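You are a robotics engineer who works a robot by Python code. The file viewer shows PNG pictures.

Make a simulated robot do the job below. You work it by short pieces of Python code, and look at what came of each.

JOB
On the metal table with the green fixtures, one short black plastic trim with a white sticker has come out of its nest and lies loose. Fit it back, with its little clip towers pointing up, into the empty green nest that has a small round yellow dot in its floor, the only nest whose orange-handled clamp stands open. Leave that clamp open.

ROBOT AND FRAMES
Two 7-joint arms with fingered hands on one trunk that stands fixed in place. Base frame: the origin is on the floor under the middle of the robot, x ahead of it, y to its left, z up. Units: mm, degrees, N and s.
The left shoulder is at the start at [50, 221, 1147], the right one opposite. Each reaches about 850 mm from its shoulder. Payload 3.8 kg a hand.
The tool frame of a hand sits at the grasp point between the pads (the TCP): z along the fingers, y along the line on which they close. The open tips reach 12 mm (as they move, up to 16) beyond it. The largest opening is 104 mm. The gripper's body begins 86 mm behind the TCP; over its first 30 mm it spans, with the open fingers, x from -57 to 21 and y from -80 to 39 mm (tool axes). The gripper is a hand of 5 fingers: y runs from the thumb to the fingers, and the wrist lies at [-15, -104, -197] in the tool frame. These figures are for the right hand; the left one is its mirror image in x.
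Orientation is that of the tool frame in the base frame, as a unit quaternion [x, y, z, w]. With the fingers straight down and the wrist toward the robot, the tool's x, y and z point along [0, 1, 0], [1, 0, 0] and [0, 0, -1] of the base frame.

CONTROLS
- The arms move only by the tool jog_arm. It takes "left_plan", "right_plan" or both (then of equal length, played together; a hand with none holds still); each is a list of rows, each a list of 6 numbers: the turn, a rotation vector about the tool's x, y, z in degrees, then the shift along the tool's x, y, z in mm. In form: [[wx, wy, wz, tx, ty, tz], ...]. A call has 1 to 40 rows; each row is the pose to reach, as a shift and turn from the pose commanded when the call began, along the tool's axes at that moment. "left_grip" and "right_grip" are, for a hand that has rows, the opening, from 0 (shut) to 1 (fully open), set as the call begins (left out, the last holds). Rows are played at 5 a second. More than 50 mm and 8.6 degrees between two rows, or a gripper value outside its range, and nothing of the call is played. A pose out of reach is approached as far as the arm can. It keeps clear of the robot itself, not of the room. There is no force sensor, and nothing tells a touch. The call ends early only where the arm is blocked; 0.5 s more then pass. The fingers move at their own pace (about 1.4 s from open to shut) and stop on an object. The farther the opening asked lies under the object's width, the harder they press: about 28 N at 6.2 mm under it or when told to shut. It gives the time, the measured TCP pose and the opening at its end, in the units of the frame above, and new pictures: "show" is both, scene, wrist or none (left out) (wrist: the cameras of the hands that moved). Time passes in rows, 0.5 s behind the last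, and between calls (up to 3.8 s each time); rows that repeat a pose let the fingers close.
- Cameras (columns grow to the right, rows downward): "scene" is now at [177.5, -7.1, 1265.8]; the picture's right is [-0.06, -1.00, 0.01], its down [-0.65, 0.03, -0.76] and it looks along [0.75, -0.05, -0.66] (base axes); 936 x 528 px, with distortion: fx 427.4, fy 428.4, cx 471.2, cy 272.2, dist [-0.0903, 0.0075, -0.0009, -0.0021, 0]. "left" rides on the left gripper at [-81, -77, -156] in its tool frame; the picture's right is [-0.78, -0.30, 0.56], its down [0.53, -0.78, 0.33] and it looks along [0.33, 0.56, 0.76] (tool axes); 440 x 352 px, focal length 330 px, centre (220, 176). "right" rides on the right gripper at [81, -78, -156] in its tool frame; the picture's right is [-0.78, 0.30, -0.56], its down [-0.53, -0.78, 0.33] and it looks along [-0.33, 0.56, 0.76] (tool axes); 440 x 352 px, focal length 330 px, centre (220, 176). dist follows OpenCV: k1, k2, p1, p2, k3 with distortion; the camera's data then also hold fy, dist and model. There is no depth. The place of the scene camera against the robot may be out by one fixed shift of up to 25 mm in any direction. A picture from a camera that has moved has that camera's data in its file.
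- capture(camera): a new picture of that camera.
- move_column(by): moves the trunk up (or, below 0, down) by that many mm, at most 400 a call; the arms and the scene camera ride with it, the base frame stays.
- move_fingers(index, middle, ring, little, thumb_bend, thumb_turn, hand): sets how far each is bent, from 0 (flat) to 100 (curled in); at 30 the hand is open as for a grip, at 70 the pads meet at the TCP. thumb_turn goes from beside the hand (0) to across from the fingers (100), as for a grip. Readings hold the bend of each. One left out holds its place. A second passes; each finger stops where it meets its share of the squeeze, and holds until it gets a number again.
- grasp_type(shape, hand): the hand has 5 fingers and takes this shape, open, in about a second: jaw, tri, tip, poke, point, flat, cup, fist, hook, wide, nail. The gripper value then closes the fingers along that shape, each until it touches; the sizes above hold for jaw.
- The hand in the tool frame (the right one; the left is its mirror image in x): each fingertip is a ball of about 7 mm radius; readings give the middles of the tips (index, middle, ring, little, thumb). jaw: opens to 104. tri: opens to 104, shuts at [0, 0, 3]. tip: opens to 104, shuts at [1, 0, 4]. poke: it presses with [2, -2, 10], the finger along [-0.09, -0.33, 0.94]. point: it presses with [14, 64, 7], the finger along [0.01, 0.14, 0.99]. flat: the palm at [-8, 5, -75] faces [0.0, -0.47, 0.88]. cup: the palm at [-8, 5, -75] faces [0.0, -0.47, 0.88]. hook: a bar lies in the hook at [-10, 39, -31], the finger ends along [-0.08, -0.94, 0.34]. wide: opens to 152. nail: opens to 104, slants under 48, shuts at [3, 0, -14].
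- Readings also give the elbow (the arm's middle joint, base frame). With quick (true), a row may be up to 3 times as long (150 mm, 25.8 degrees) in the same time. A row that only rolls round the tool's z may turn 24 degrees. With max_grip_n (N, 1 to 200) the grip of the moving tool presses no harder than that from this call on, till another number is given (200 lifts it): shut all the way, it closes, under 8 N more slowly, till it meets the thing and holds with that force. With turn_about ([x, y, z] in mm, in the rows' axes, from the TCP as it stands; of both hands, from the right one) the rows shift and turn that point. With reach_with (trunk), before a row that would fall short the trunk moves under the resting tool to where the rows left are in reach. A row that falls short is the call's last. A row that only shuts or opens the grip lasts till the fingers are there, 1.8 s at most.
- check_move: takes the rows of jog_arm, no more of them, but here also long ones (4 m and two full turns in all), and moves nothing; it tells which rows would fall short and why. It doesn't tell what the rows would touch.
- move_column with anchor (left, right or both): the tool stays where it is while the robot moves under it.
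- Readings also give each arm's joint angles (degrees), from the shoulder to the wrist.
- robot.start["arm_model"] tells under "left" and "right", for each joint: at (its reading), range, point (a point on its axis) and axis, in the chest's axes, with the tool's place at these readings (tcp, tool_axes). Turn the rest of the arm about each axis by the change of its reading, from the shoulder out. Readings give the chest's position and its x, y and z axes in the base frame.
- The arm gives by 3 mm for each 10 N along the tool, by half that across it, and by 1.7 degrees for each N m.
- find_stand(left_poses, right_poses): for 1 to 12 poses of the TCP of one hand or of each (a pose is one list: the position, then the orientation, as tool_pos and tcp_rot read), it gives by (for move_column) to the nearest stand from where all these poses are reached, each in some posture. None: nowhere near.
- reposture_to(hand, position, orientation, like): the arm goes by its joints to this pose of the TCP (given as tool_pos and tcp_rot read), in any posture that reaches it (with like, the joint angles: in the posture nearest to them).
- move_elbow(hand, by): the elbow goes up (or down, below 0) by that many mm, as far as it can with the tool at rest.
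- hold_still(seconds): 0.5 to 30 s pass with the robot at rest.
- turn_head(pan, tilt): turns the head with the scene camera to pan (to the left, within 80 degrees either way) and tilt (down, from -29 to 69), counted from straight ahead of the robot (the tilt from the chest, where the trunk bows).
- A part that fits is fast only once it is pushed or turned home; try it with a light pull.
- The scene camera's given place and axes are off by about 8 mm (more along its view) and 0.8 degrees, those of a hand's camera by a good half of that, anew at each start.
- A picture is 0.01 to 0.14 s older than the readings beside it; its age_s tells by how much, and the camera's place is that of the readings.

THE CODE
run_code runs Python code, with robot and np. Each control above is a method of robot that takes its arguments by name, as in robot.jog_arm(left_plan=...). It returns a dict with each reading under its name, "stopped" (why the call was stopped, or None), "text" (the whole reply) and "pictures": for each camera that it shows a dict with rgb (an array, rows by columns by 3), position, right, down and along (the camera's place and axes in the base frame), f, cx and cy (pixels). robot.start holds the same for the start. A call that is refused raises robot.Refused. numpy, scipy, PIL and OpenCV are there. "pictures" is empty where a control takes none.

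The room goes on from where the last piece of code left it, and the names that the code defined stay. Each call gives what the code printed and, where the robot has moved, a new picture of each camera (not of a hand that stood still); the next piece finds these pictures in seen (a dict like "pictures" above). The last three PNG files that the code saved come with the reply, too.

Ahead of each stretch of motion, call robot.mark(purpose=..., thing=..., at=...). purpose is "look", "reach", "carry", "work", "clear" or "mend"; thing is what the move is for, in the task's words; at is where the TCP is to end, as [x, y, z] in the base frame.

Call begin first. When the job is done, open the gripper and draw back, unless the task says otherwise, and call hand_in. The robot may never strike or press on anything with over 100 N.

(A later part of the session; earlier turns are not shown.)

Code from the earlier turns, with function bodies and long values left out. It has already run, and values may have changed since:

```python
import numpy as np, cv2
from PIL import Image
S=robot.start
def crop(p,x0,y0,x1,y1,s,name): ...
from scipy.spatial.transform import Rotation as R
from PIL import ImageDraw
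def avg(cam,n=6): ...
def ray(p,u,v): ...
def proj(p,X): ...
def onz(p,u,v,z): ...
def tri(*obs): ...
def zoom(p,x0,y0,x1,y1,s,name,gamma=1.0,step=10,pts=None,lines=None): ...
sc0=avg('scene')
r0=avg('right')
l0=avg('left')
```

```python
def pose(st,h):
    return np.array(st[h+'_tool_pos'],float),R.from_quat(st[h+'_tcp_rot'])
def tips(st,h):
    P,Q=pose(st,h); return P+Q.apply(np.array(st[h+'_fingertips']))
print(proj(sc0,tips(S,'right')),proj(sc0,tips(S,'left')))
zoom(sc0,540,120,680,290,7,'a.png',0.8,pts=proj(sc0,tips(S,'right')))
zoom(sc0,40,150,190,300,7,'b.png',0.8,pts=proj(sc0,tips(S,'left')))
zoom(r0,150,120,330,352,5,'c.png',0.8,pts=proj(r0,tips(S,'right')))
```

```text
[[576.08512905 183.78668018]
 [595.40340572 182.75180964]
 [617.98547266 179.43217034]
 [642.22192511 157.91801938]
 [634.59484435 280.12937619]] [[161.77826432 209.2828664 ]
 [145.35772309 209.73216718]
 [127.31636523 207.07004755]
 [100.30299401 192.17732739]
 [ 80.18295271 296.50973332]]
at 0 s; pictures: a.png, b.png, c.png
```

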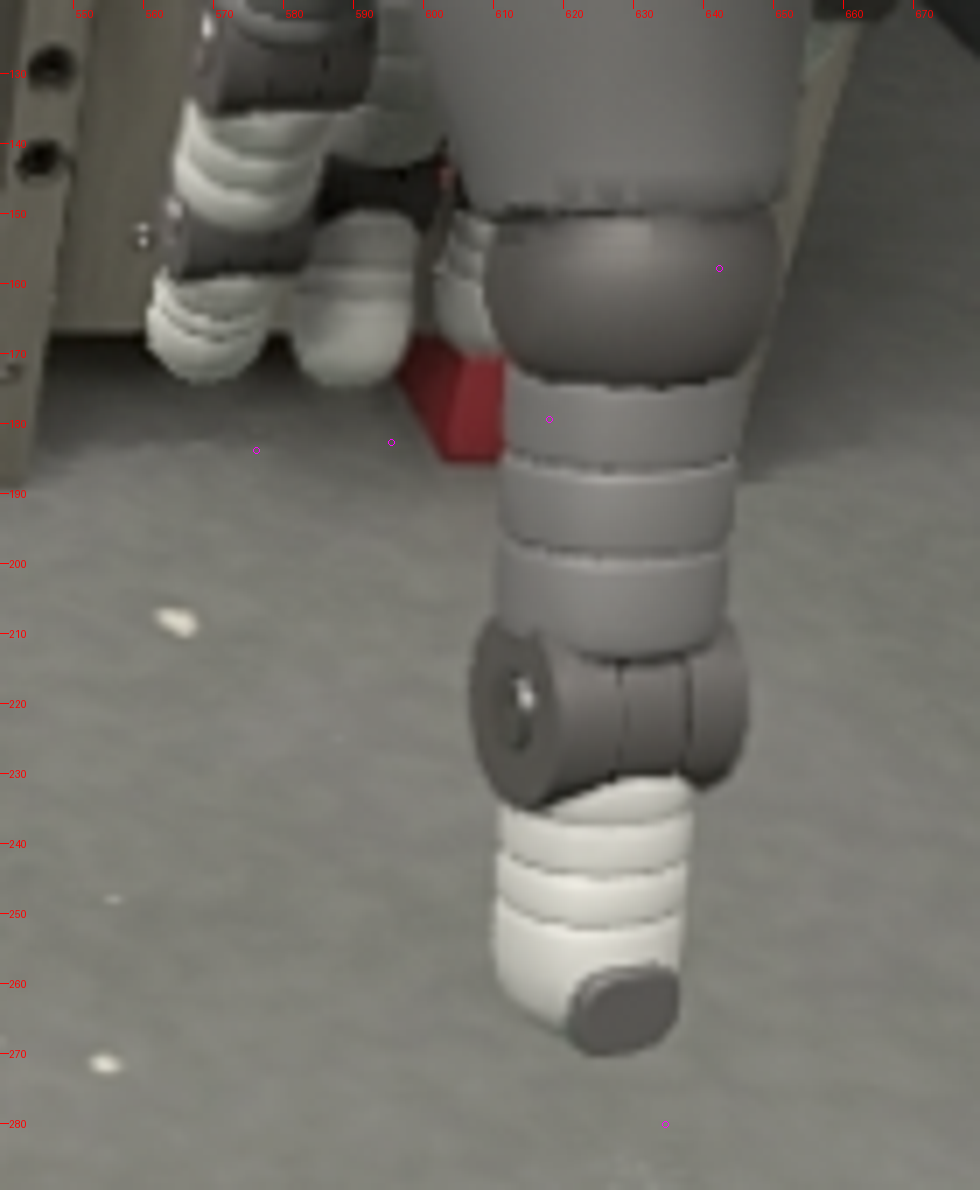

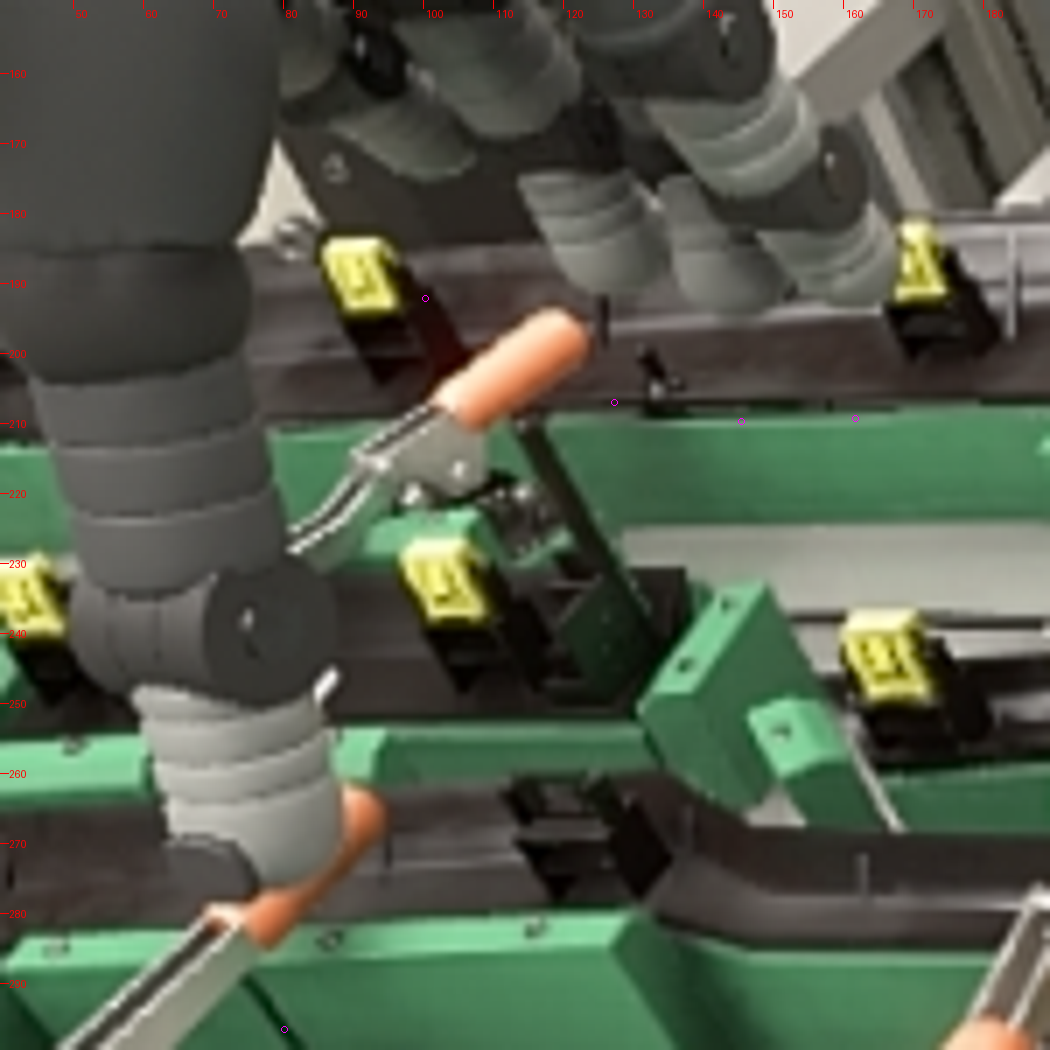

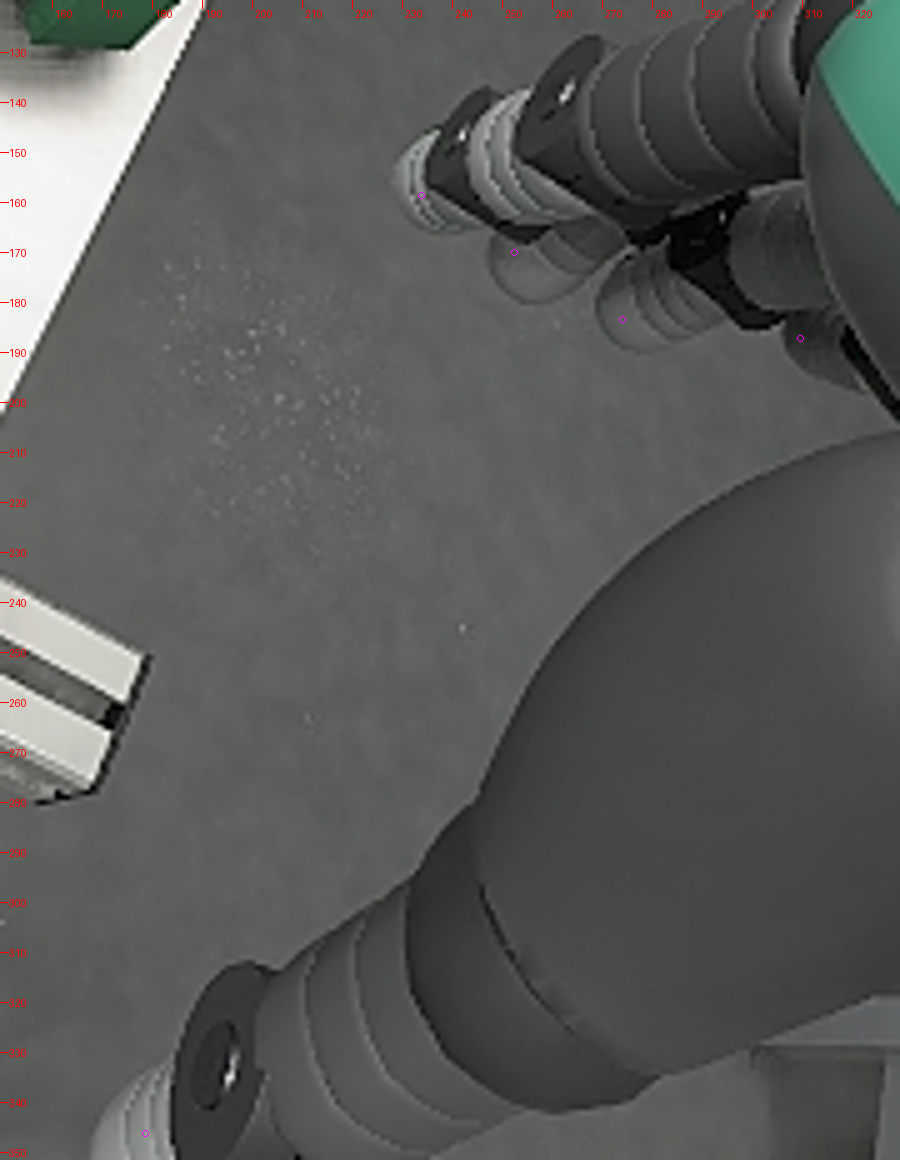

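```python
from scipy.optimize import least_squares
# views: name -> (picture, camera group, tool rotation or None)
views={'s0':(sc0,'scene'),'r0':(r0,'right'),'l0':(l0,'left')}
def corr(p,x):
    # x: rotvec(deg) and shift(mm), in the camera's own axes
    M=np.stack([p['right'],p['down'],p['along']],1)
    U,_,Vt=np.linalg.svd(M);M=U@Vt
    M2=M@R.from_rotvec(np.radians(x[:3])).as_matrix()
    q=dict(p);q['position']=p['position']+M@x[3:6];q['right'],q['down'],q['along']=M2.T
    return q
obs={
'scrR':{'s0':(426.4,312),'r0':(42.2,138.8)},
'blkRbot':{'s0':(431,336.3),'r0':(37.7,158.3)},
'blkRtop':{'s0':(430.3,318.3),'r0':(41.3,146.6)},
'floorNR':{'s0':(417.5,335),'r0':(20.3,152.3)},
'wallR':{'s0':(417.2,308.7),'r0':(38,127)},
'trimNR':{'s0':(524.7,353.7),'r0':(106.8,233.2)},
'trimFR':{'s0':(511.7,339.5),'r0':(110,207.7)},
'st1':{'s0':(431.5,346.4),'r0':(28,170.3)},'st2':{'s0':(450.4,346.2),'r0':(48.5,181)},
'st3':{'s0':(450.6,354.3),'r0':(42.2,189.3)},'st4':{'s0':(431.5,354.8),'r0':(22.6,178)},
'a1':{'s0':(365.5,245.5),'r0':(31.3,21.5),'l0':(384.5,52)},
'a2':{'r0':(6,5.7),'l0':(361.5,69.7)},
'a3':{'s0':(325.3,247.6),'l0':(339.5,86.5)},
'h1':{'s0':(443.3,189.7),'r0':(155.7,20.2)},'h2':{'s0':(456,189),'r0':(167.3,29)},
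'h3':{'s0':(443.4,195.1),'r0':(151,26.4)},'h4':{'s0':(455.5,194.8),'r0':(162.3,35)},
'e1':{'s0':(505,236.2),'r0':(174,110.2)},'e2':{'s0':(515.2,230.8),'r0':(186.5,111.5)},
'e3':{'s0':(481.8,211.6),'r0':(175.5,67.6)},
'e4':{'s0':(405.8,218.8),'r0':(95.2,23.8)},'e5':{'s0':(435.8,218.8),'r0':(124.8,47)},
'e6':{'s0':(494,201.5),'r0':(193,66.4)},'e7':{'s0':(504,190.3),'r0':(210.3,61.3)},
'scrL':{'s0':(268.1,310),'l0':(349.5,189.2)},
'scrB1':{'s0':(328.6,289.2),'l0':(397.8,127.3)},
'f1':{'s0':(274.2,285.3),'l0':(324.3,159.6)},'f2':{'s0':(287.8,279.3),'l0':(331.6,144.8)},
'hole':{'s0':(331.5,280.3),'l0':(356.7,114)},
'pNL':{'s0':(283.5,331.3),'l0':(377.7,198)},'pNR':{'s0':(314.3,331.3),'l0':(414.8,179.3)},
'pCL':{'s0':(285.7,313.5),'l0':(356.5,178)},'pCR':{'s0':(318,313.7),'l0':(395.7,158.7)},
'pTL':{'s0':(282.5,300.5),'l0':(346.7,168.3)},'pTR':{'s0':(317,301.5),'l0':(388,147.3)},
'blkLbot':{'s0':(272,338.3),'l0':(363.3,210.3)},'blkLtop':{'s0':(263.8,318.8),'l0':(355.5,201.3)},
'handle':{'s0':(342.2,242.5),'l0':(392.5,65)},
'fbTL':{'s0':(316.3,334),'l0':(430.7,183.5)},'fbBL':{'s0':(321,348),'l0':(433.3,191.7)},
}
tr=tips(S,'right');tl=tips(S,'left')
known=[('s0',tr[0],(568.5,166),2),('s0',tr[1],(590,166.5),2),('s0',tr[2],(609.5,162.5),3),('s0',tr[4],(623,257),3),
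('s0',tl[0],(159.5,186.5),2),('s0',tl[1],(143.5,187.5),2),('s0',tl[2],(126.5,185),2),('s0',tl[3],(100,168),3),('s0',tl[4],(78,267),3),
('r0',tr[0],(238,156),3),('r0',tr[1],(256.5,171),3),('r0',tr[2],(278.5,180.5),3)]
G=['scene','right','left']
def BA(verbose=True):
    names=list(obs)
    X0=np.array([tri(*[(views[v][0],*uv) for v,uv in obs[n].items()])[0] for n in names])
    def cams(x): return {v:corr(p,x[6*G.index(g):6*G.index(g)+6]) for v,(p,g) in views.items()}
    def res(x):
        C=cams(x);X=x[18:].reshape(-1,3);r=[]
        for v in C:
            idx=[i for i,n in enumerate(names) if v in obs[n]]
            if idx: r.append(((proj(C[v],X[idx])-np.array([obs[names[i]][v] for i in idx]))/0.5).ravel())
        for v,P,uv,s in known: r.append((proj(C[v],P)[0]-uv)/s)
        r.append(x[:6]/[.6,.6,.6,14,14,14]);r.append(x[6:12]/[.35,.35,.35,3,3,4]);r.append(x[12:18]/[.35,.35,.35,3,3,4])
        return np.concatenate(r)
    s=least_squares(res,np.r_[np.zeros(18),X0.ravel()],loss='soft_l1',f_scale=2)
    C=cams(s.x);X=dict(zip(names,s.x[18:].reshape(-1,3)))
    cov=np.linalg.inv(s.jac.T@s.jac);sd=np.sqrt(np.diag(cov))[18:].reshape(-1,3)
    if verbose:
        print(s.x[:18].reshape(3,6).round(2),s.cost)
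        for i,n in enumerate(names): print(n,X[n].round(1),sd[i].round(1),[round(float(np.linalg.norm(proj(C[v],X[n])[0]-uv)),1) for v,uv in obs[n].items()])
        print([ (proj(C[v],P)[0]-uv).round(1).tolist() for v,P,uv,s_ in known])
    return s.x[:18].reshape(3,6),C,X
cal,C,X=BA()
zoom(l0,130,120,310,352,5,'c.png',0.8,pts=proj(C['l0'],tips(S,'left')))
```

```text
[[-0.02 -0.03 -1.07  6.27 15.74 -3.27]
 [-0.29 -0.1   0.29 -1.92  0.13  4.06]
 [-0.07 -0.06 -0.18 -0.6   0.02  0.33]] 9.28868701286336
scrR [505.6  14.7 899.6] [3.6 0.9 4.7] [0.0, 0.0]
blkRbot [498.6  10.6 865. ] [3.7 0.9 5.5] [0.1, 0.1]
blkRtop [498.8  10.8 896.4] [3.6 0.9 4.8] [0.4, 0.4]
floorNR [489.   25.5 879.1] [3.6 1.  5.1] [0.1, 0.0]
wallR [518.6  26.3 891.8] [3.9 1.  5. ] [0.1, 0.0]
trimNR [454.8 -93.7 883.6] [3.  1.4 4.8] [0.1, 0.1]
trimFR [488.4 -84.7 868.1] [3.5 1.4 5.3] [0.2, 0.2]
st1 [479.1   9.8 870.3] [3.5 0.9 5.3] [0.2, 0.2]
st2 [480.7 -12.5 867.8] [3.5 0.9 5.3] [0.3, 0.2]
st3 [469.3 -12.4 867.4] [3.3 0.9 5.3] [0.1, 0.1]
st4 [470.3   9.7 866. ] [3.4 0.9 5.3] [0.2, 0.2]
a1 [615.3  97.3 912.3] [5.1 1.5 4.8] [0.3, 0.2, 0.1]
a2 [612.8 123.7 912.9] [5.1 1.8 4.8] [0.1, 0.1]
a3 [611.8 149.8 912.5] [5.3 2.1 5. ] [0.1, 0.1]
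h1 [735.8  -4.4 925.1] [10.1  1.4  7.4] [0.1, 0.1]
h2 [734.9 -23.5 926.7] [10.2  1.4  7.5] [0.2, 0.2]
h3 [718.8  -4.6 925.8] [9.3 1.3 7. ] [0.1, 0.1]
h4 [720.  -22.6 925.5] [9.4 1.3 7.1] [0.1, 0.1]
e1 [633.4 -88.5 911.9] [6.2 1.7 5.9] [0.1, 0.1]
e2 [ 642.8 -103.7  914. ] [6.5 1.9 6. ] [0.0, 0.0]
e3 [709.5 -62.2 902.3] [9.1 1.7 7.5] [0.1, 0.1]
e4 [663.5  47.5 921.4] [7.  1.4 5.9] [0.1, 0.1]
e5 [662.2   5.5 921.7] [7.  1.1 6. ] [0.1, 0.1]
e6 [728.1 -82.2 908.5] [10.   2.1  7.8] [0.0, 0.0]
e7 [ 763.7 -101.7  907.4] [12.1  2.6  8.8] [0.1, 0.1]
scrL [511.8 198.1 900. ] [3.8 2.6 4.6] [0.0, 0.0]
scrB1 [538.3 131.7 906.7] [4.1 1.8 4.6] [0.1, 0.1]
f1 [553.9 203.3 900. ] [4.5 2.7 4.9] [0.0, 0.0]
f2 [564.  189.1 900.5] [4.6 2.5 4.9] [0.1, 0.1]
hole [601.1 148.6 864.6] [5.3 2.1 5.8] [0.0, 0.0]
pNL [497.9 181.6 878.9] [3.7 2.4 4.9] [0.3, 0.3]
pNR [496.5 145.1 879.8] [3.6 2.  4.8] [0.1, 0.1]
pCL [527.6 187.5 877.6] [4.1 2.5 5.1] [0.2, 0.2]
pCR [523.7 146.9 880.2] [4.  2.1 5. ] [0.2, 0.2]
pTL [536.  190.  891.6] [4.2 2.5 4.9] [0.3, 0.2]
pTR [532.7 147.4 892.2] [4.1 2.  4.8] [0.0, 0.0]
blkLbot [498.7 199.7 865.3] [3.7 2.7 5.1] [0.0, 0.0]
blkLtop [498.7 199.4 899.1] [3.6 2.6 4.5] [0.1, 0.1]
handle [566.  111.8 955.2] [4.3 1.6 3.9] [0.2, 0.2]
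fbTL [483.2 138.  889.8] [3.4 1.9 4.6] [0.3, 0.2]
fbBL [482.6 137.7 866. ] [3.5 2.  5. ] [0.2, 0.2]
[[0.9, 0.8], [-1.4, -0.2], [1.5, 0.8], [-0.1, -0.7], [0.7, 0.7], [0.5, -0.0], [-0.2, -0.5], [-0.1, 0.8], [-1.1, 0.4], [-0.5, 0.3], [-0.1, -3.2], [-0.1, 0.9]]
at 0 s; pictures: c.png
```

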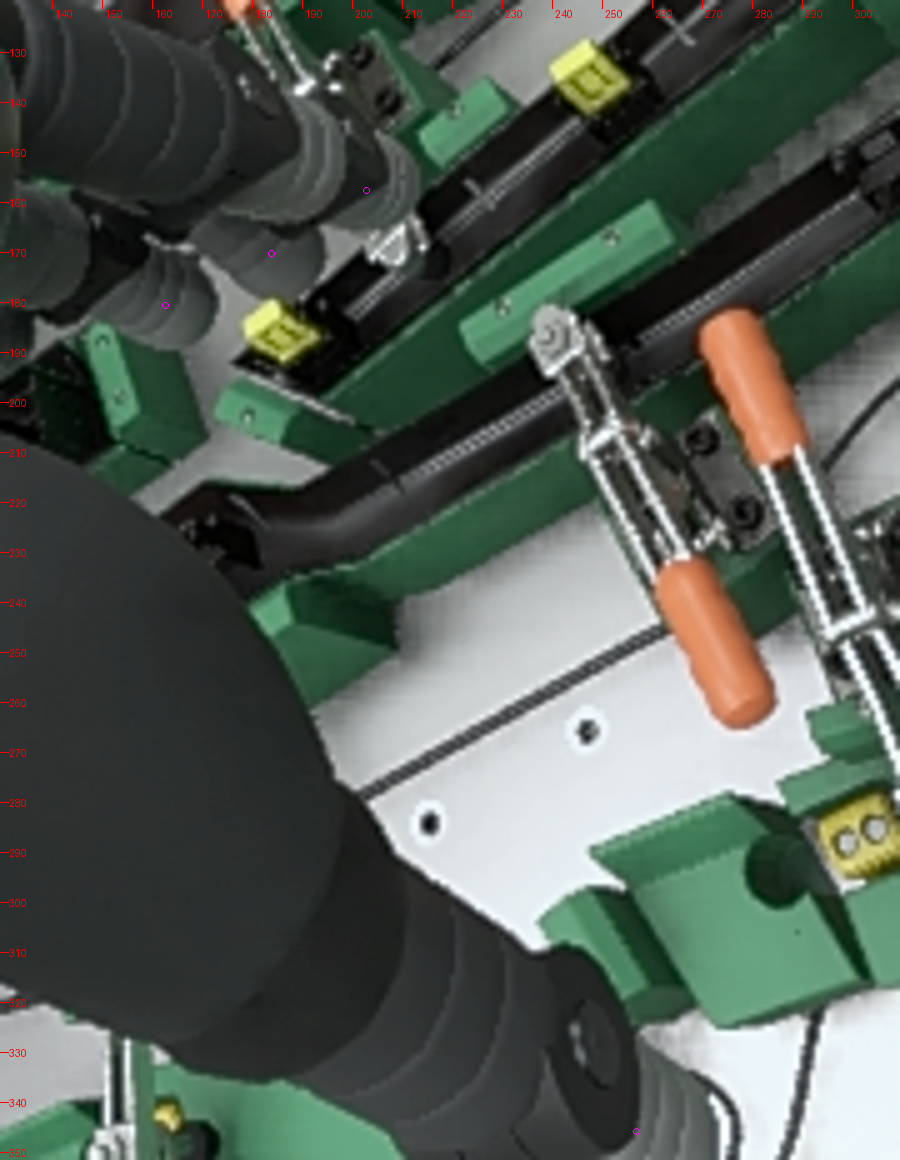

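```python
s=C['s0'];r=C['r0']
print('trim near-left tip',onz(s,374.7,352.5,883),onz(s,374.7,352.5,878))
print('trim far-left',onz(s,376.7,341.8,868),onz(s,376.7,341.8,872))
print('far edge mid',onz(s,440,341.5,868),'near edge mid',onz(s,440,355,883))
for n,a,b in [('tw R top far-right',(508.3,332.5),(107.5,209)),('tw R top far-left',(493,333.5),(91.5,199.5)),('tw R top near-right',(508.3,343.5),(102,213.5)),('tw R top near-left',(491.5,343.5),(86,206.5)),('tw R bottom left',(491.7,353),(81.5,212.5)),('tw L near right',(416,343.5),(8,163.5))]:
    print(n,tri((s,*a),(r,*b)))
print('nest')
for uv,z in [((417.5,319.3),879),((326,314.5),879),((371,333.3),879),((347.3,323.7),879),((324.3,302.5),892),((376,304),892),((419,312),895),((419.5,321),895),((422,318.3),899),((279,304),895),((277.5,319),895),((274,318),899),((274,302.7),899),((317.7,328.7),890),((370,329.5),890),((368.5,335.3),890),((373.7,290),906),((372,298),900),((352,297.3),900),((323.5,296),900)]:
    print(uv,onz(s,*uv,z).round(1))
print('rubber',tri((s,338,288),(C['l0'],436,121)))
print('arm top',tri((s,338.5,267),(C['l0'],417,94)))
# top-down rectified views
def ortho(p,z,x0,x1,y0,y1,s,name=None,gamma=.6):
    xs=np.arange(x1,x0,-1/s);ys=np.arange(y1,y0,-1/s)
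    YY,XX=np.meshgrid(ys,xs)
    uv=proj(p,np.stack([XX.ravel(),YY.ravel(),np.full(XX.size,z)],1)).reshape(XX.shape+(2,)).astype(np.float32)
    a=cv2.remap(p['rgb'],uv[...,0],uv[...,1],cv2.INTER_CUBIC)
    im=Image.fromarray((255*(a/255.)**gamma).astype(np.uint8));d=ImageDraw.Draw(im)
    for x in range(int(x0//10+1)*10,int(x1),10): d.line([0,(x1-x)*s,8,(x1-x)*s],fill='red');d.text((9,(x1-x)*s-5),str(x),fill='red')
    for y in range(int(y0//10+1)*10,int(y1),10): d.line([(y1-y)*s,0,(y1-y)*s,8],fill='red');d.text(((y1-y)*s-8,9),str(y),fill='red')
    if name: im.save(name)
    return im
ortho(s,879,420,580,-110,220,4.5,'a.png')
zoom(r0,60,180,120,245,18,'b.png',0.4,step=5)
zoom(sc0,365,322,430,365,20,'c.png',0.45,step=5)
```

```text
trim near-left tip [461.56445579  70.70043626 883.        ] [465.54724111  71.81784256 878.        ]
trim far-left [489.20482219  73.57277623 868.        ] [485.8568674   72.68379697 872.        ]
far edge mid [ 4.87930794e+02 -9.91045539e-02  8.68000000e+02] near edge mid [ 4.56445392e+02 -7.14110411e-01  8.83000000e+02]
tw R top far-right (array([474.8, -78.1, 896.5]), [1.5, 1.5])
tw R top far-left (array([476.3, -60. , 893.6]), [0.2, 0.2])
tw R top near-right (array([473.6, -78.5, 878.9]), [0.6, 0.6])
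tw R top near-left (array([470.1, -59. , 883.9]), [0.9, 0.9])
tw R bottom left (array([465.5, -59.3, 872.7]), [0.6, 0.6])
tw L near right (array([468.6,  25.7, 888.7]), [0.2, 0.2])
nest
(417.5, 319.3) [513.5  26.6 879. ]
(326, 314.5) [523.6 137.3 879. ]
(371, 333.3) [492.8  79.2 879. ]
(347.3, 323.7) [508.2 109.  879. ]
(324.3, 302.5) [531.  138.2 892. ]
(376, 304) [527.3  75.8 892. ]
(419, 312) [510.2  23.7 895. ]
(419.5, 321) [496.   22.5 895. ]
(422, 318.3) [496.4  19.5 899. ]
(279, 304) [526.4 190.8 895. ]
(277.5, 319) [502.1 185.6 895. ]
(274, 318) [500.  187.9 899. ]
(274, 302.7) [524.6 195.2 899. ]
(317.7, 328.7) [491.1 137.9 890. ]
(370, 329.5) [488.9  78.3 890. ]
(368.5, 335.3) [480.3  78.9 890. ]
(373.7, 290) [536.8  77.9 906. ]
(372, 298) [529.4  79.8 900. ]
(352, 297.3) [531.1 103.7 900. ]
(323.5, 296) [533.9 138.1 900. ]
rubber (array([512.8, 111.3, 932. ]), [0.4, 0.4])
arm top (array([534.8, 111.7, 944.9]), [0.9, 0.9])
at 0 s; pictures: a.png, b.png, c.png
```

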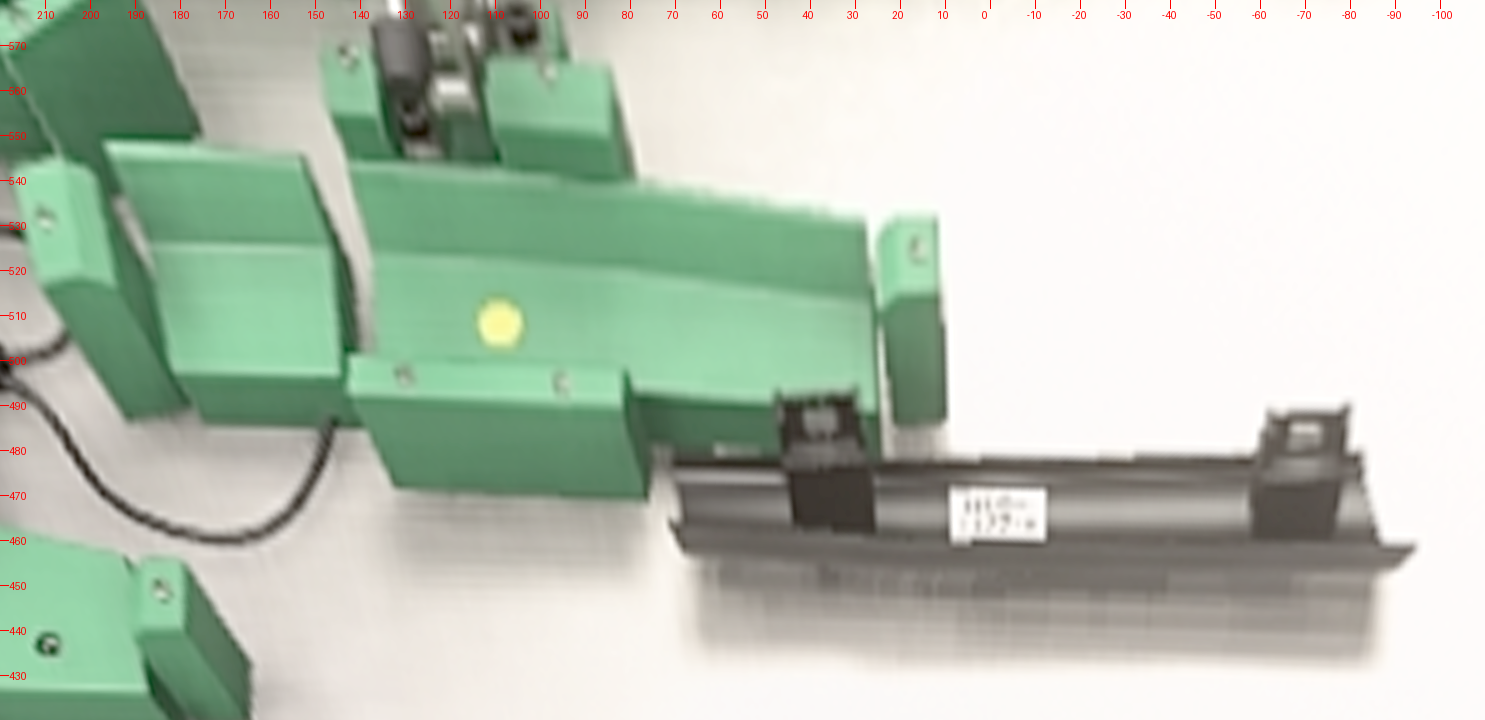

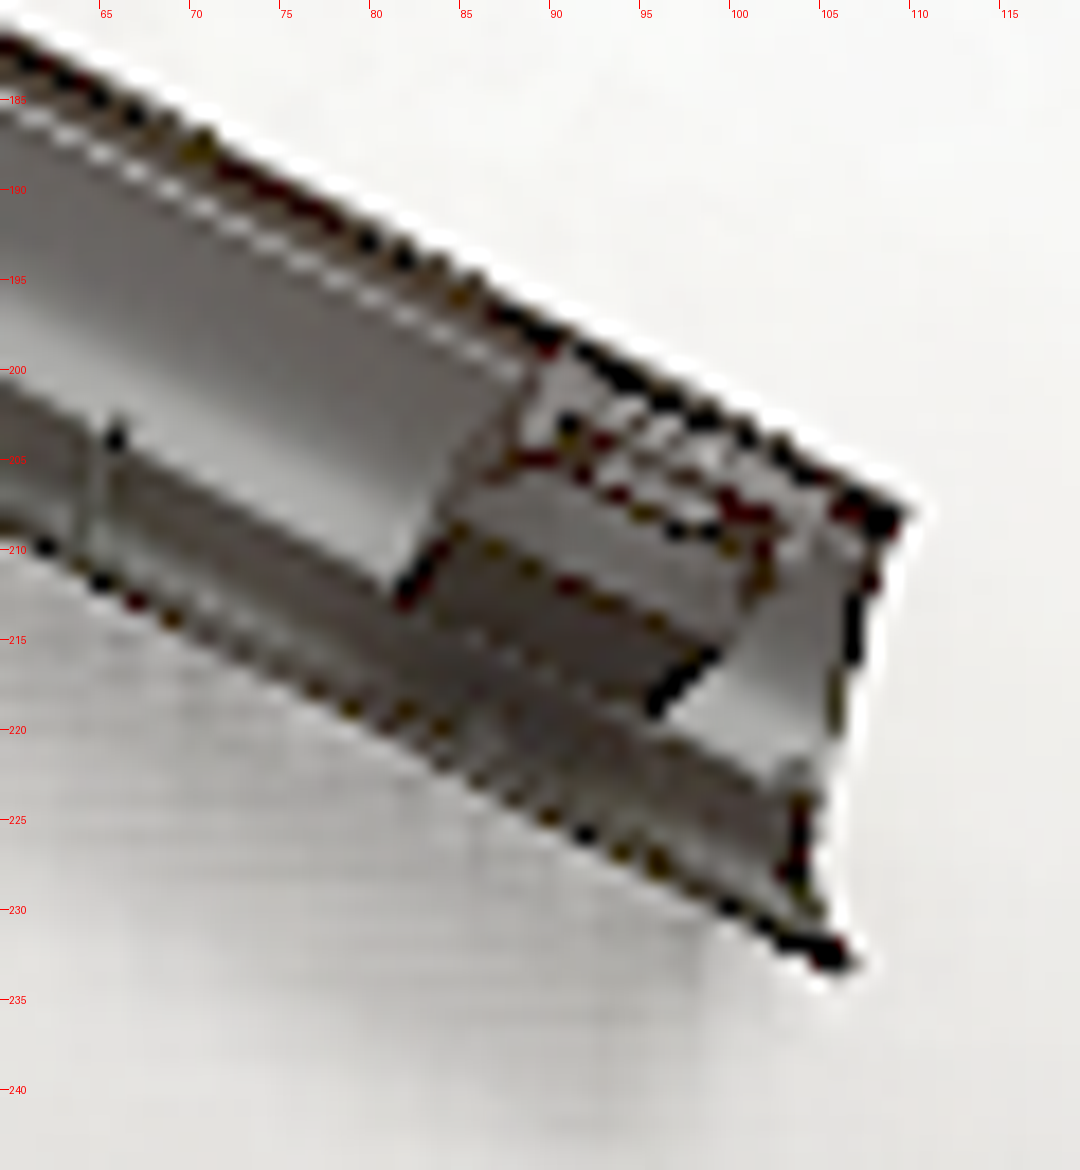

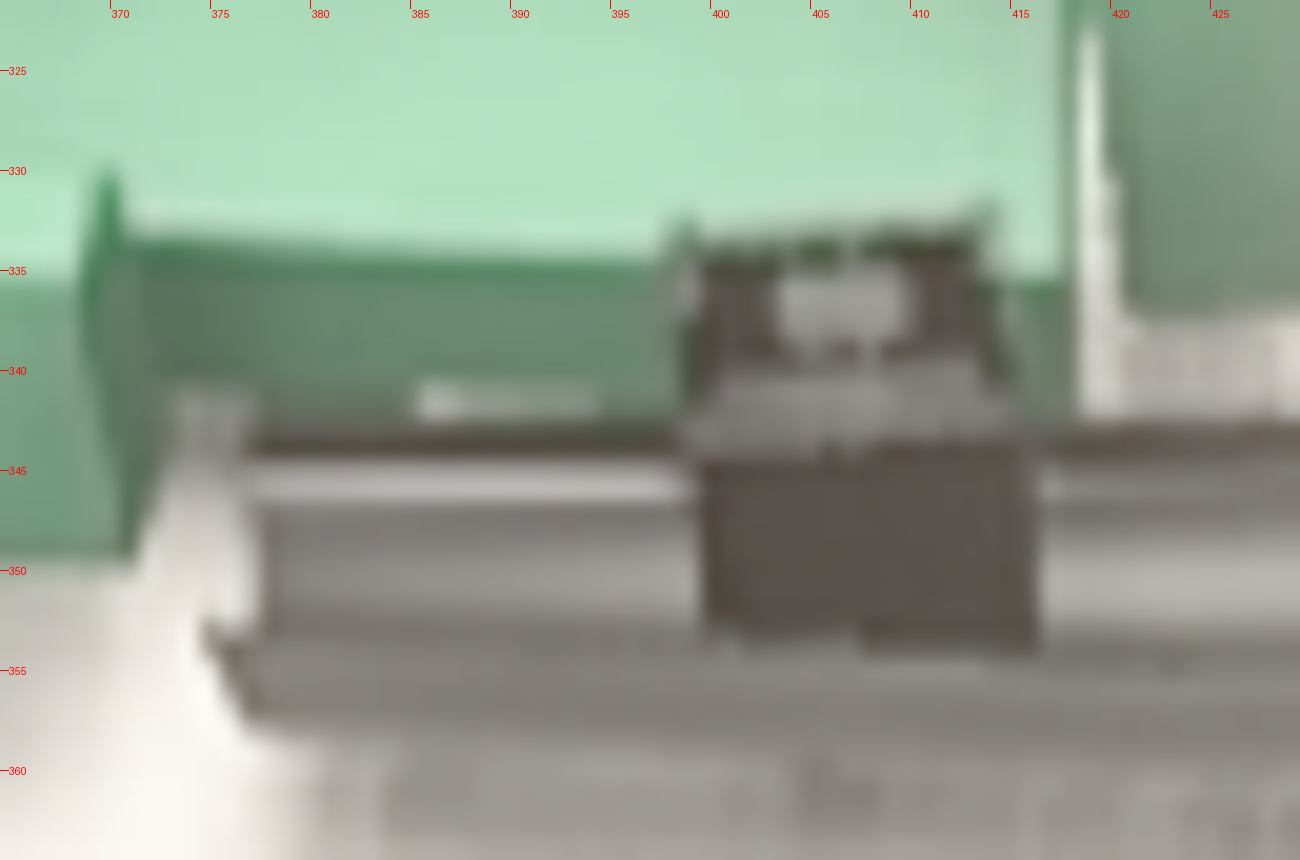

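```python
zoom(sc0,482,325,530,362,24,'a.png',0.42,step=5)
zoom(l0,275,120,345,180,16,'b.png',0.4,step=5)
zoom(sc0,315,235,380,310,15,'c.png',0.6,step=5)
```

```text
at 0 s; pictures: a.png, b.png, c.png
```

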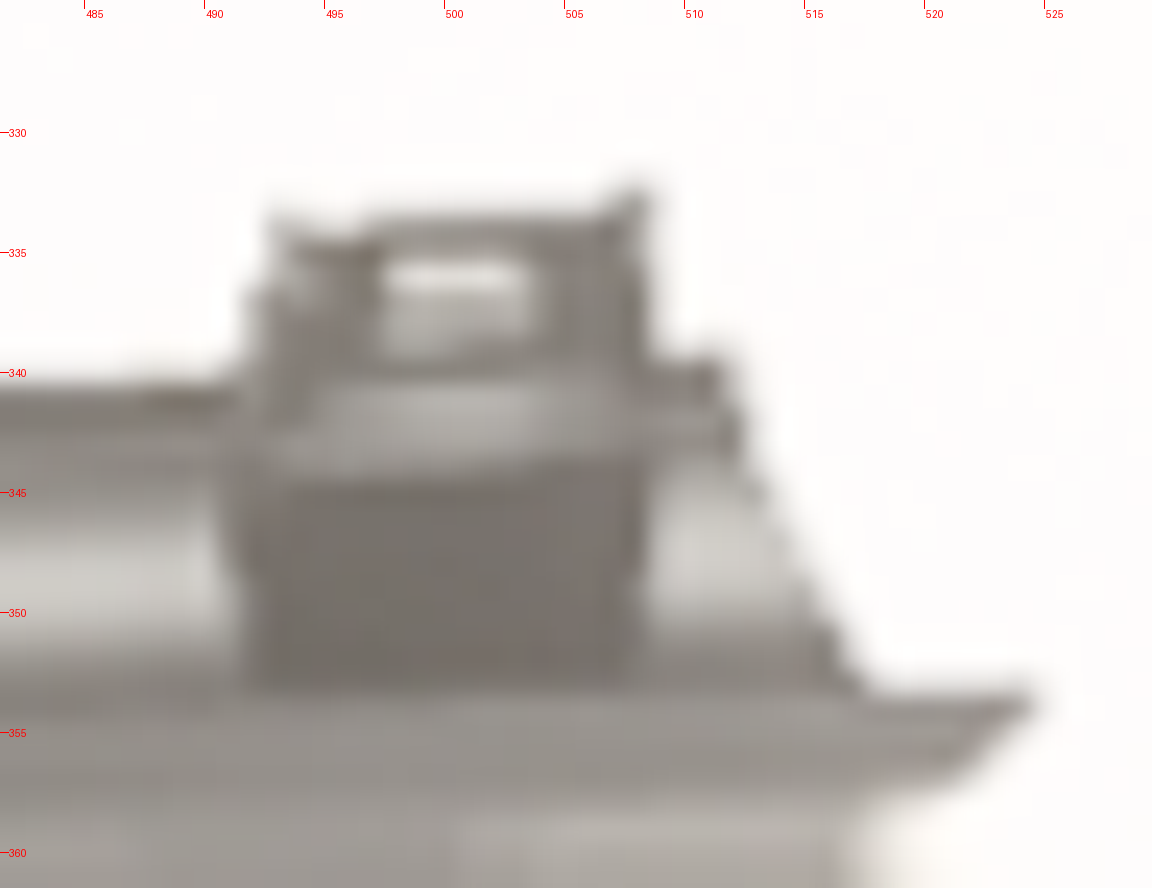

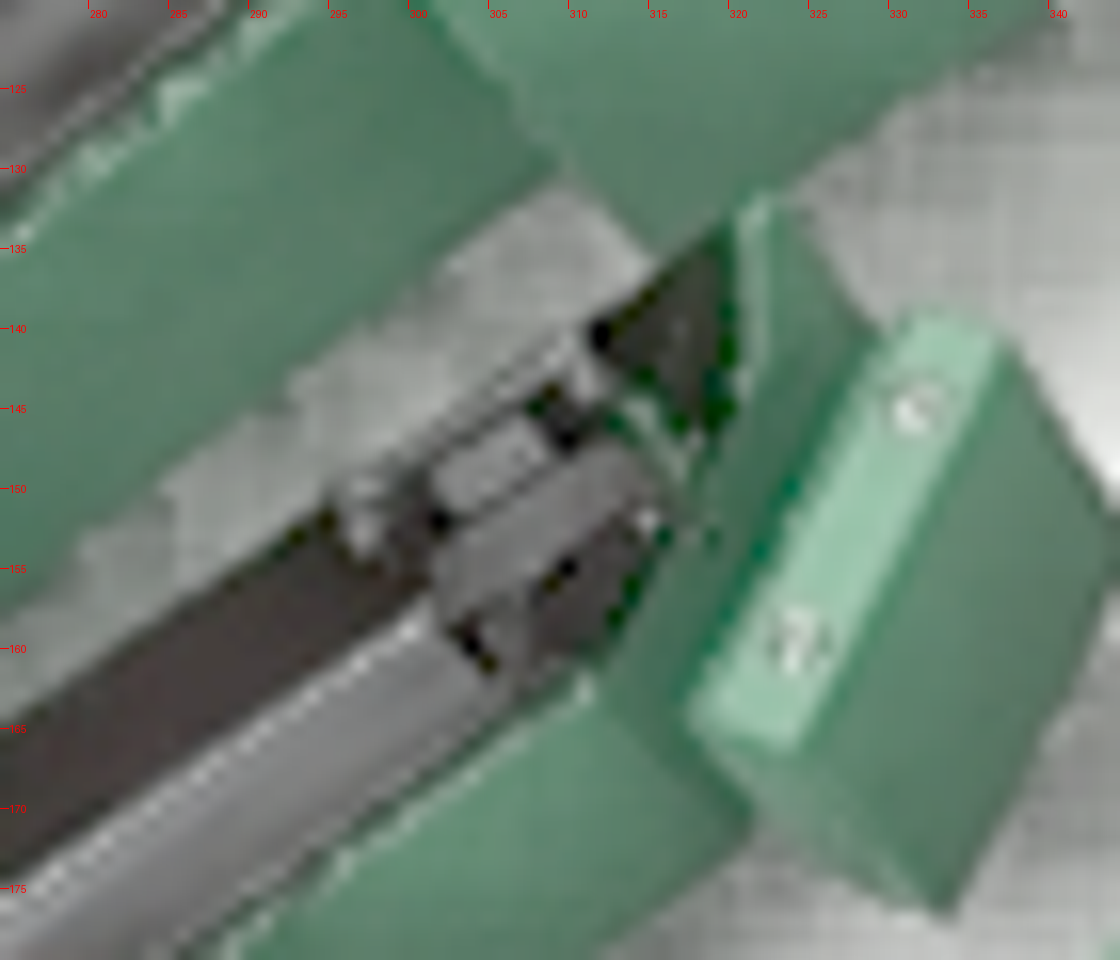

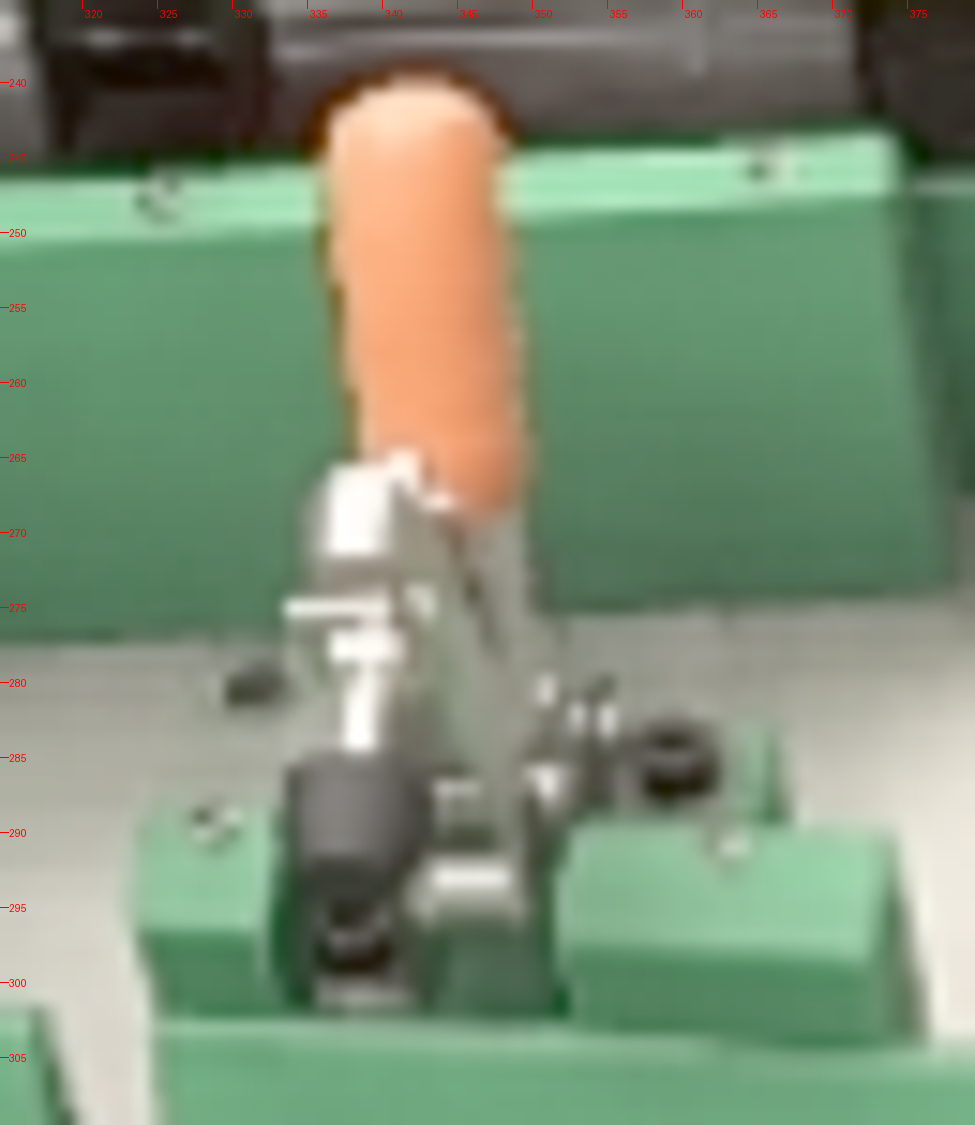

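```python
AM=S['arm_model']
def FK(h,q,full=False):
    m=AM[h];Rm=np.eye(3);t=np.zeros(3);pts=[]
    for i in range(7):
        a=np.array(m['axis'][i]);a=a/np.linalg.norm(a);p=np.array(m['point'][i])
        pts.append(Rm@p+t)
        Ri=R.from_rotvec(a*np.radians(q[i]-m['at'][i])).as_matrix()
        t=Rm@(p-Ri@p)+t;Rm=Rm@Ri
    P=Rm@np.array(m['tcp'])+t;M=Rm@np.array(m['tool_axes']).T
    return (P,M,np.array(pts)) if full else (P,M)
CP=np.array(S['chest position']);CA=np.array(S['chest axes']).T
for h in ['left','right']:
    P,M=FK(h,S[h+'_joint angles']);print(CP+CA@P,(CA@M).round(3))
def IK(h,P,M,q0,cp=CP,ca=CA,w=0.02):
    Pc=ca.T@(P-cp);Mc=ca.T@M;rg=np.array(AM[h]['range'])
    def f(q):
        p,m=FK(h,q)
        return np.r_[p-Pc,np.degrees(R.from_matrix(m.T@Mc).as_rotvec())*3,w*(q-q0)]
    s=least_squares(f,np.clip(q0,rg[:,0]+1,rg[:,1]-1),bounds=(rg[:,0],rg[:,1]),max_nfev=60)
    return s.x,np.linalg.norm(s.fun[:6]),np.min(np.minimum(s.x-rg[:,0],rg[:,1]-s.x))
R0=R.from_matrix(np.array([[0,1,0],[1,0,0],[0,0,-1]]).T)
def Rt(yaw,lean=0,pitch=0):
    return R.from_euler('z',yaw,degrees=True)*R0*R.from_euler('y',lean,degrees=True)*R.from_euler('x',pitch,degrees=True)
rng=np.random.default_rng(0)
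for h in ['right','left']:
  for yaw in [0,90,-90,180]:
    P=np.array([473,35,886.]);pl=list(P)+list(Rt(yaw).as_quat())
    try: t=robot.find_stand(**{h+'_poses':[pl]})['text']
    except Exception as e: t=str(e)
    print(h,yaw,t)
```

```text
[ 459.47700524  265.38407571 1062.10204326] [[-0.002  1.    -0.001]
 [ 1.     0.002 -0.   ]
 [-0.    -0.001 -1.   ]]
[ 415.01936335 -115.97300857 1099.89363028] [[ 0.001  1.    -0.001]
 [ 1.    -0.001 -0.001]
 [-0.001 -0.001 -1.   ]]
right 0 by: 0.0
right 90 by: 0.0
right -90 by: -100.0
right 180 by: -200.0
left 0 by: 0.0
left 90 by: -100.0
left -90 by: 0.0
left 180 by: -200.0
at 0 s; pictures: scene
```

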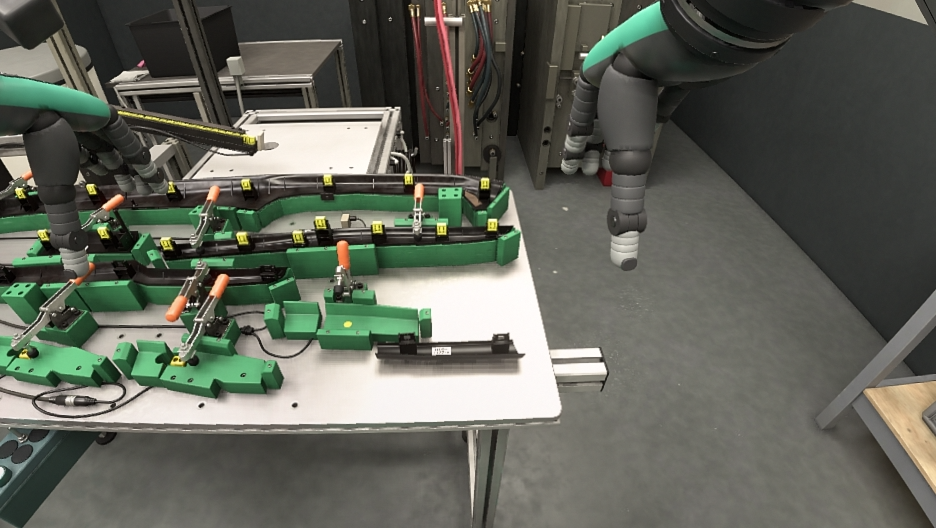

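```python
def best(h,P,M,n=10,cp=CP,ca=CA):
    rg=np.array(AM[h]['range']);out=[]
    Pc=ca.T@(P-cp);Mc=ca.T@M
    def f(q):
        p,m=FK(h,q)
        mar=np.minimum(q-rg[:,0],rg[:,1]-q)
        return np.r_[p-Pc,np.degrees(R.from_matrix(m.T@Mc).as_rotvec())*3,0.02*np.maximum(0,35-mar)]
    for k in range(n):
        q0=rng.uniform(rg[:,0]+5,rg[:,1]-5) if k else np.clip(S[h+'_joint angles'],rg[:,0]+1,rg[:,1]-1)
        s=least_squares(f,q0,bounds=(rg[:,0],rg[:,1]),max_nfev=50)
        out.append((round(np.linalg.norm(s.fun[:6]),1),-round(np.min(np.minimum(s.x-rg[:,0],rg[:,1]-s.x))),s.x.round(0).tolist(),(cp+ca@FK(h,s.x,True)[2][3]).round(0).tolist()))
    out.sort();return out
import time;t0=time.time()
for h in ['right','left']:
  for yaw in [0,45,90,135,180,-135,-90,-45]:
    o=best(h,np.array([473,35,886.]),Rt(yaw).as_matrix(),6)
    print(h,yaw,o[0],o[1])
print(time.time()-t0)
```

```text
right 0 (np.float64(0.0), -32, [96.0, 22.0, -99.0, 110.0, 48.0, -83.0, 94.0], [332.0, -304.0, 1132.0]) (np.float64(0.0), -25, [121.0, 13.0, -122.0, 110.0, 63.0, -64.0, 108.0], [323.0, -262.0, 1247.0])
right 45 (np.float64(0.0), -33, [52.0, 23.0, -52.0, 111.0, 41.0, -80.0, 18.0], [258.0, -314.0, 960.0]) (np.float64(0.0), -33, [73.0, 33.0, -74.0, 111.0, 52.0, -67.0, 31.0], [291.0, -354.0, 1042.0])
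right 90 (np.float64(0.0), -44, [68.0, 27.0, -63.0, 94.0, 84.0, -71.0, -33.0], [294.0, -329.0, 1023.0]) (np.float64(0.0), -25, [85.0, 31.0, -84.0, 94.0, -82.0, 58.0, 147.0], [310.0, -346.0, 1090.0])
right 135 (np.float64(0.0), -35, [105.0, 13.0, -112.0, 69.0, -37.0, 73.0, 86.0], [341.0, -261.0, 1169.0]) (np.float64(0.0), -34, [91.0, 16.0, -91.0, 69.0, 122.0, -81.0, -86.0], [338.0, -272.0, 1112.0])
right 180 (np.float64(0.0), -12, [100.0, -5.0, -110.0, 45.0, 133.0, -103.0, -132.0], [340.0, -169.0, 1147.0]) (np.float64(98.9), 0, [98.0, -23.0, 147.0, 20.0, -126.0, -115.0, 172.0], [326.0, -121.0, 1122.0])
right -135 (np.float64(0.0), -4, [104.0, -14.0, -118.0, 45.0, -59.0, 111.0, 9.0], [328.0, -123.0, 1160.0]) (np.float64(20.6), 0, [113.0, -23.0, -147.0, 41.0, 151.0, -104.0, 172.0], [311.0, -91.0, 1189.0])
right -90 (np.float64(0.0), -11, [111.0, -11.0, -119.0, 68.0, 103.0, -103.0, 161.0], [329.0, -141.0, 1197.0]) (np.float64(0.0), -11, [113.0, -12.0, -121.0, 68.0, 106.0, -101.0, 161.0], [326.0, -137.0, 1204.0])
right -45 (np.float64(0.0), -24, [115.0, 1.0, -116.0, 94.0, 79.0, -90.0, 136.0], [335.0, -198.0, 1217.0]) (np.float64(0.0), -21, [111.0, 2.0, -112.0, 94.0, 76.0, -94.0, 136.0], [339.0, -205.0, 1201.0])
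left 0 (np.float64(0.0), -25, [75.0, 36.0, -79.0, 119.0, 36.0, -90.0, 78.0], [288.0, 368.0, 1053.0]) (np.float64(0.0), -25, [87.0, 36.0, -90.0, 119.0, 42.0, -84.0, 85.0], [299.0, 371.0, 1098.0])
left 45 (np.float64(0.0), -26, [117.0, 13.0, -119.0, 105.0, 75.0, -89.0, 136.0], [330.0, 262.0, 1227.0]) (np.float64(0.0), -21, [111.0, 16.0, -112.0, 105.0, 70.0, -94.0, 135.0], [335.0, 276.0, 1198.0])
left 90 (np.float64(0.0), -12, [112.0, 4.0, -116.0, 83.0, -83.0, 103.0, -17.0], [339.0, 214.0, 1202.0]) (np.float64(0.0), -10, [118.0, -0.0, -125.0, 83.0, 106.0, -96.0, 162.0], [331.0, 196.0, 1231.0])
left 135 (np.float64(0.0), -9, [109.0, -0.0, -120.0, 63.0, -59.0, 106.0, 11.0], [340.0, 194.0, 1187.0]) (np.float64(17.7), 0, [121.0, -13.0, -147.0, 60.0, 149.0, -97.0, 172.0], [320.0, 141.0, 1232.0])
left 180 (np.float64(0.0), -13, [101.0, 9.0, -107.0, 60.0, -52.0, 102.0, 49.0], [344.0, 242.0, 1150.0]) (np.float64(48.0), 0, [98.0, -23.0, 147.0, 18.0, 48.0, 115.0, 17.0], [326.0, 122.0, 1118.0])
left -135 (np.float64(0.0), -35, [97.0, 26.0, -98.0, 76.0, -52.0, 80.0, 88.0], [325.0, 326.0, 1134.0]) (np.float64(0.0), -30, [88.0, 27.0, -86.0, 76.0, 119.0, -85.0, -88.0], [321.0, 327.0, 1102.0])
left -90 (np.float64(0.0), -42, [65.0, 37.0, -59.0, 99.0, 88.0, -73.0, -39.0], [268.0, 377.0, 1024.0]) (np.float64(0.0), -37, [60.0, 34.0, -52.0, 99.0, 84.0, -78.0, -39.0], [263.0, 366.0, 1003.0])
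left -45 (np.float64(0.0), -28, [57.0, 40.0, -56.0, 116.0, 53.0, -71.0, 18.0], [242.0, 391.0, 1002.0]) (np.float64(0.0), -28, [96.0, 47.0, -99.0, 116.0, 64.0, -49.0, 34.0], [272.0, 414.0, 1134.0])
17.083967208862305
at 0 s; pictures: none, as the robot has not moved
```

```python
def rows(P0,Q0,poses):
    return [list(np.r_[np.degrees((Q0.inv()*Q).as_rotvec()),Q0.inv().apply(np.array(P,float)-P0)]) for P,Q in poses]
P0,Q0=pose(S,'right')
for lean in [0,12,20]:
    Qp=Rt(90,lean);print('lean',lean,'tool z at pick',Qp.apply([0,0,1]).round(2))
    seq=[((473,35,960),Qp),((473,35,880),Qp),((450,35,960),Qp)]+[((430,45,985),Rt(y,lean)) for y in (45,0,-45,-90)]+[((450,61,920),Rt(-90,lean)),((510,61,918),Rt(-90,lean)),((510,61,893),Rt(-90,lean))]
    print(robot.check_move(right_plan=rows(P0,Q0,seq))['text'])
    print(best('right',np.array([510,61,893.]),Rt(-90,lean).as_matrix(),5)[:2])
seq=[((473,35,1000),Rt(90)),((473,35,980),Rt(135)),((473,35,960),Rt(179)),((473,35,888),Rt(179))]
print(robot.check_move(right_plan=rows(P0,Q0,seq))['text'])
```

```text
lean 0 tool z at pick [ 0.  0. -1.]
every row is in reach
right fingertips at the last pose, as now bent (base frame): [[515.0, 3.0, 889.0], [498.0, 2.0, 888.0], [481.0, 2.0, 892.0], [466.0, 4.0, 911.0], [509.0, 120.0, 890.0]]
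[(np.float64(0.0), -4, [106.0, -19.0, -118.0, 48.0, 99.0, -106.0, 151.0], [318.0, -100.0, 1170.0]), (np.float64(0.0), -4, [106.0, -19.0, -116.0, 48.0, -82.0, 107.0, -29.0], [318.0, -101.0, 1168.0])]
lean 12 tool z at pick [-0.21  0.   -0.98]
every row is in reach
right fingertips at the last pose, as now bent (base frame): [[516.0, 3.0, 891.0], [499.0, 2.0, 886.0], [482.0, 2.0, 886.0], [463.0, 4.0, 902.0], [510.0, 120.0, 890.0]]
[(np.float64(0.0), -9, [105.0, -13.0, -111.0, 62.0, -94.0, 106.0, -14.0], [328.0, -126.0, 1168.0]), (np.float64(0.0), -8, [109.0, -15.0, -117.0, 62.0, -87.0, 102.0, -14.0], [323.0, -118.0, 1186.0])]
lean 20 tool z at pick [-0.34  0.   -0.94]
right hand would fall short: row 7, 8, 9 (row 7: the arm would meet the robot's body; short by 0.0 mm and 7.0 degrees; another posture of the arm reaches the last pose; with reach_with the robot looks for a place from which the rows are in reach)
right fingertips at the last pose, as now bent (base frame): [[516.0, 3.0, 891.0], [500.0, 2.0, 885.0], [483.0, 2.0, 883.0], [462.0, 4.0, 895.0], [510.0, 120.0, 890.0]]
[(np.float64(0.0), 0, [96.0, -9.0, -100.0, 69.0, 66.0, -113.0, 172.0], [334.0, -145.0, 1130.0]), (np.float64(27.7), 0, [115.0, -13.0, -121.0, 78.0, 90.0, -95.0, -172.0], [322.0, -128.0, 1211.0])]
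every row is in reach
right fingertips at the last pose, as now bent (base frame): [[414.0, 30.0, 884.0], [414.0, 47.0, 883.0], [414.0, 64.0, 887.0], [416.0, 79.0, 906.0], [531.0, 34.0, 885.0]]
at 0 s; pictures: scene
```

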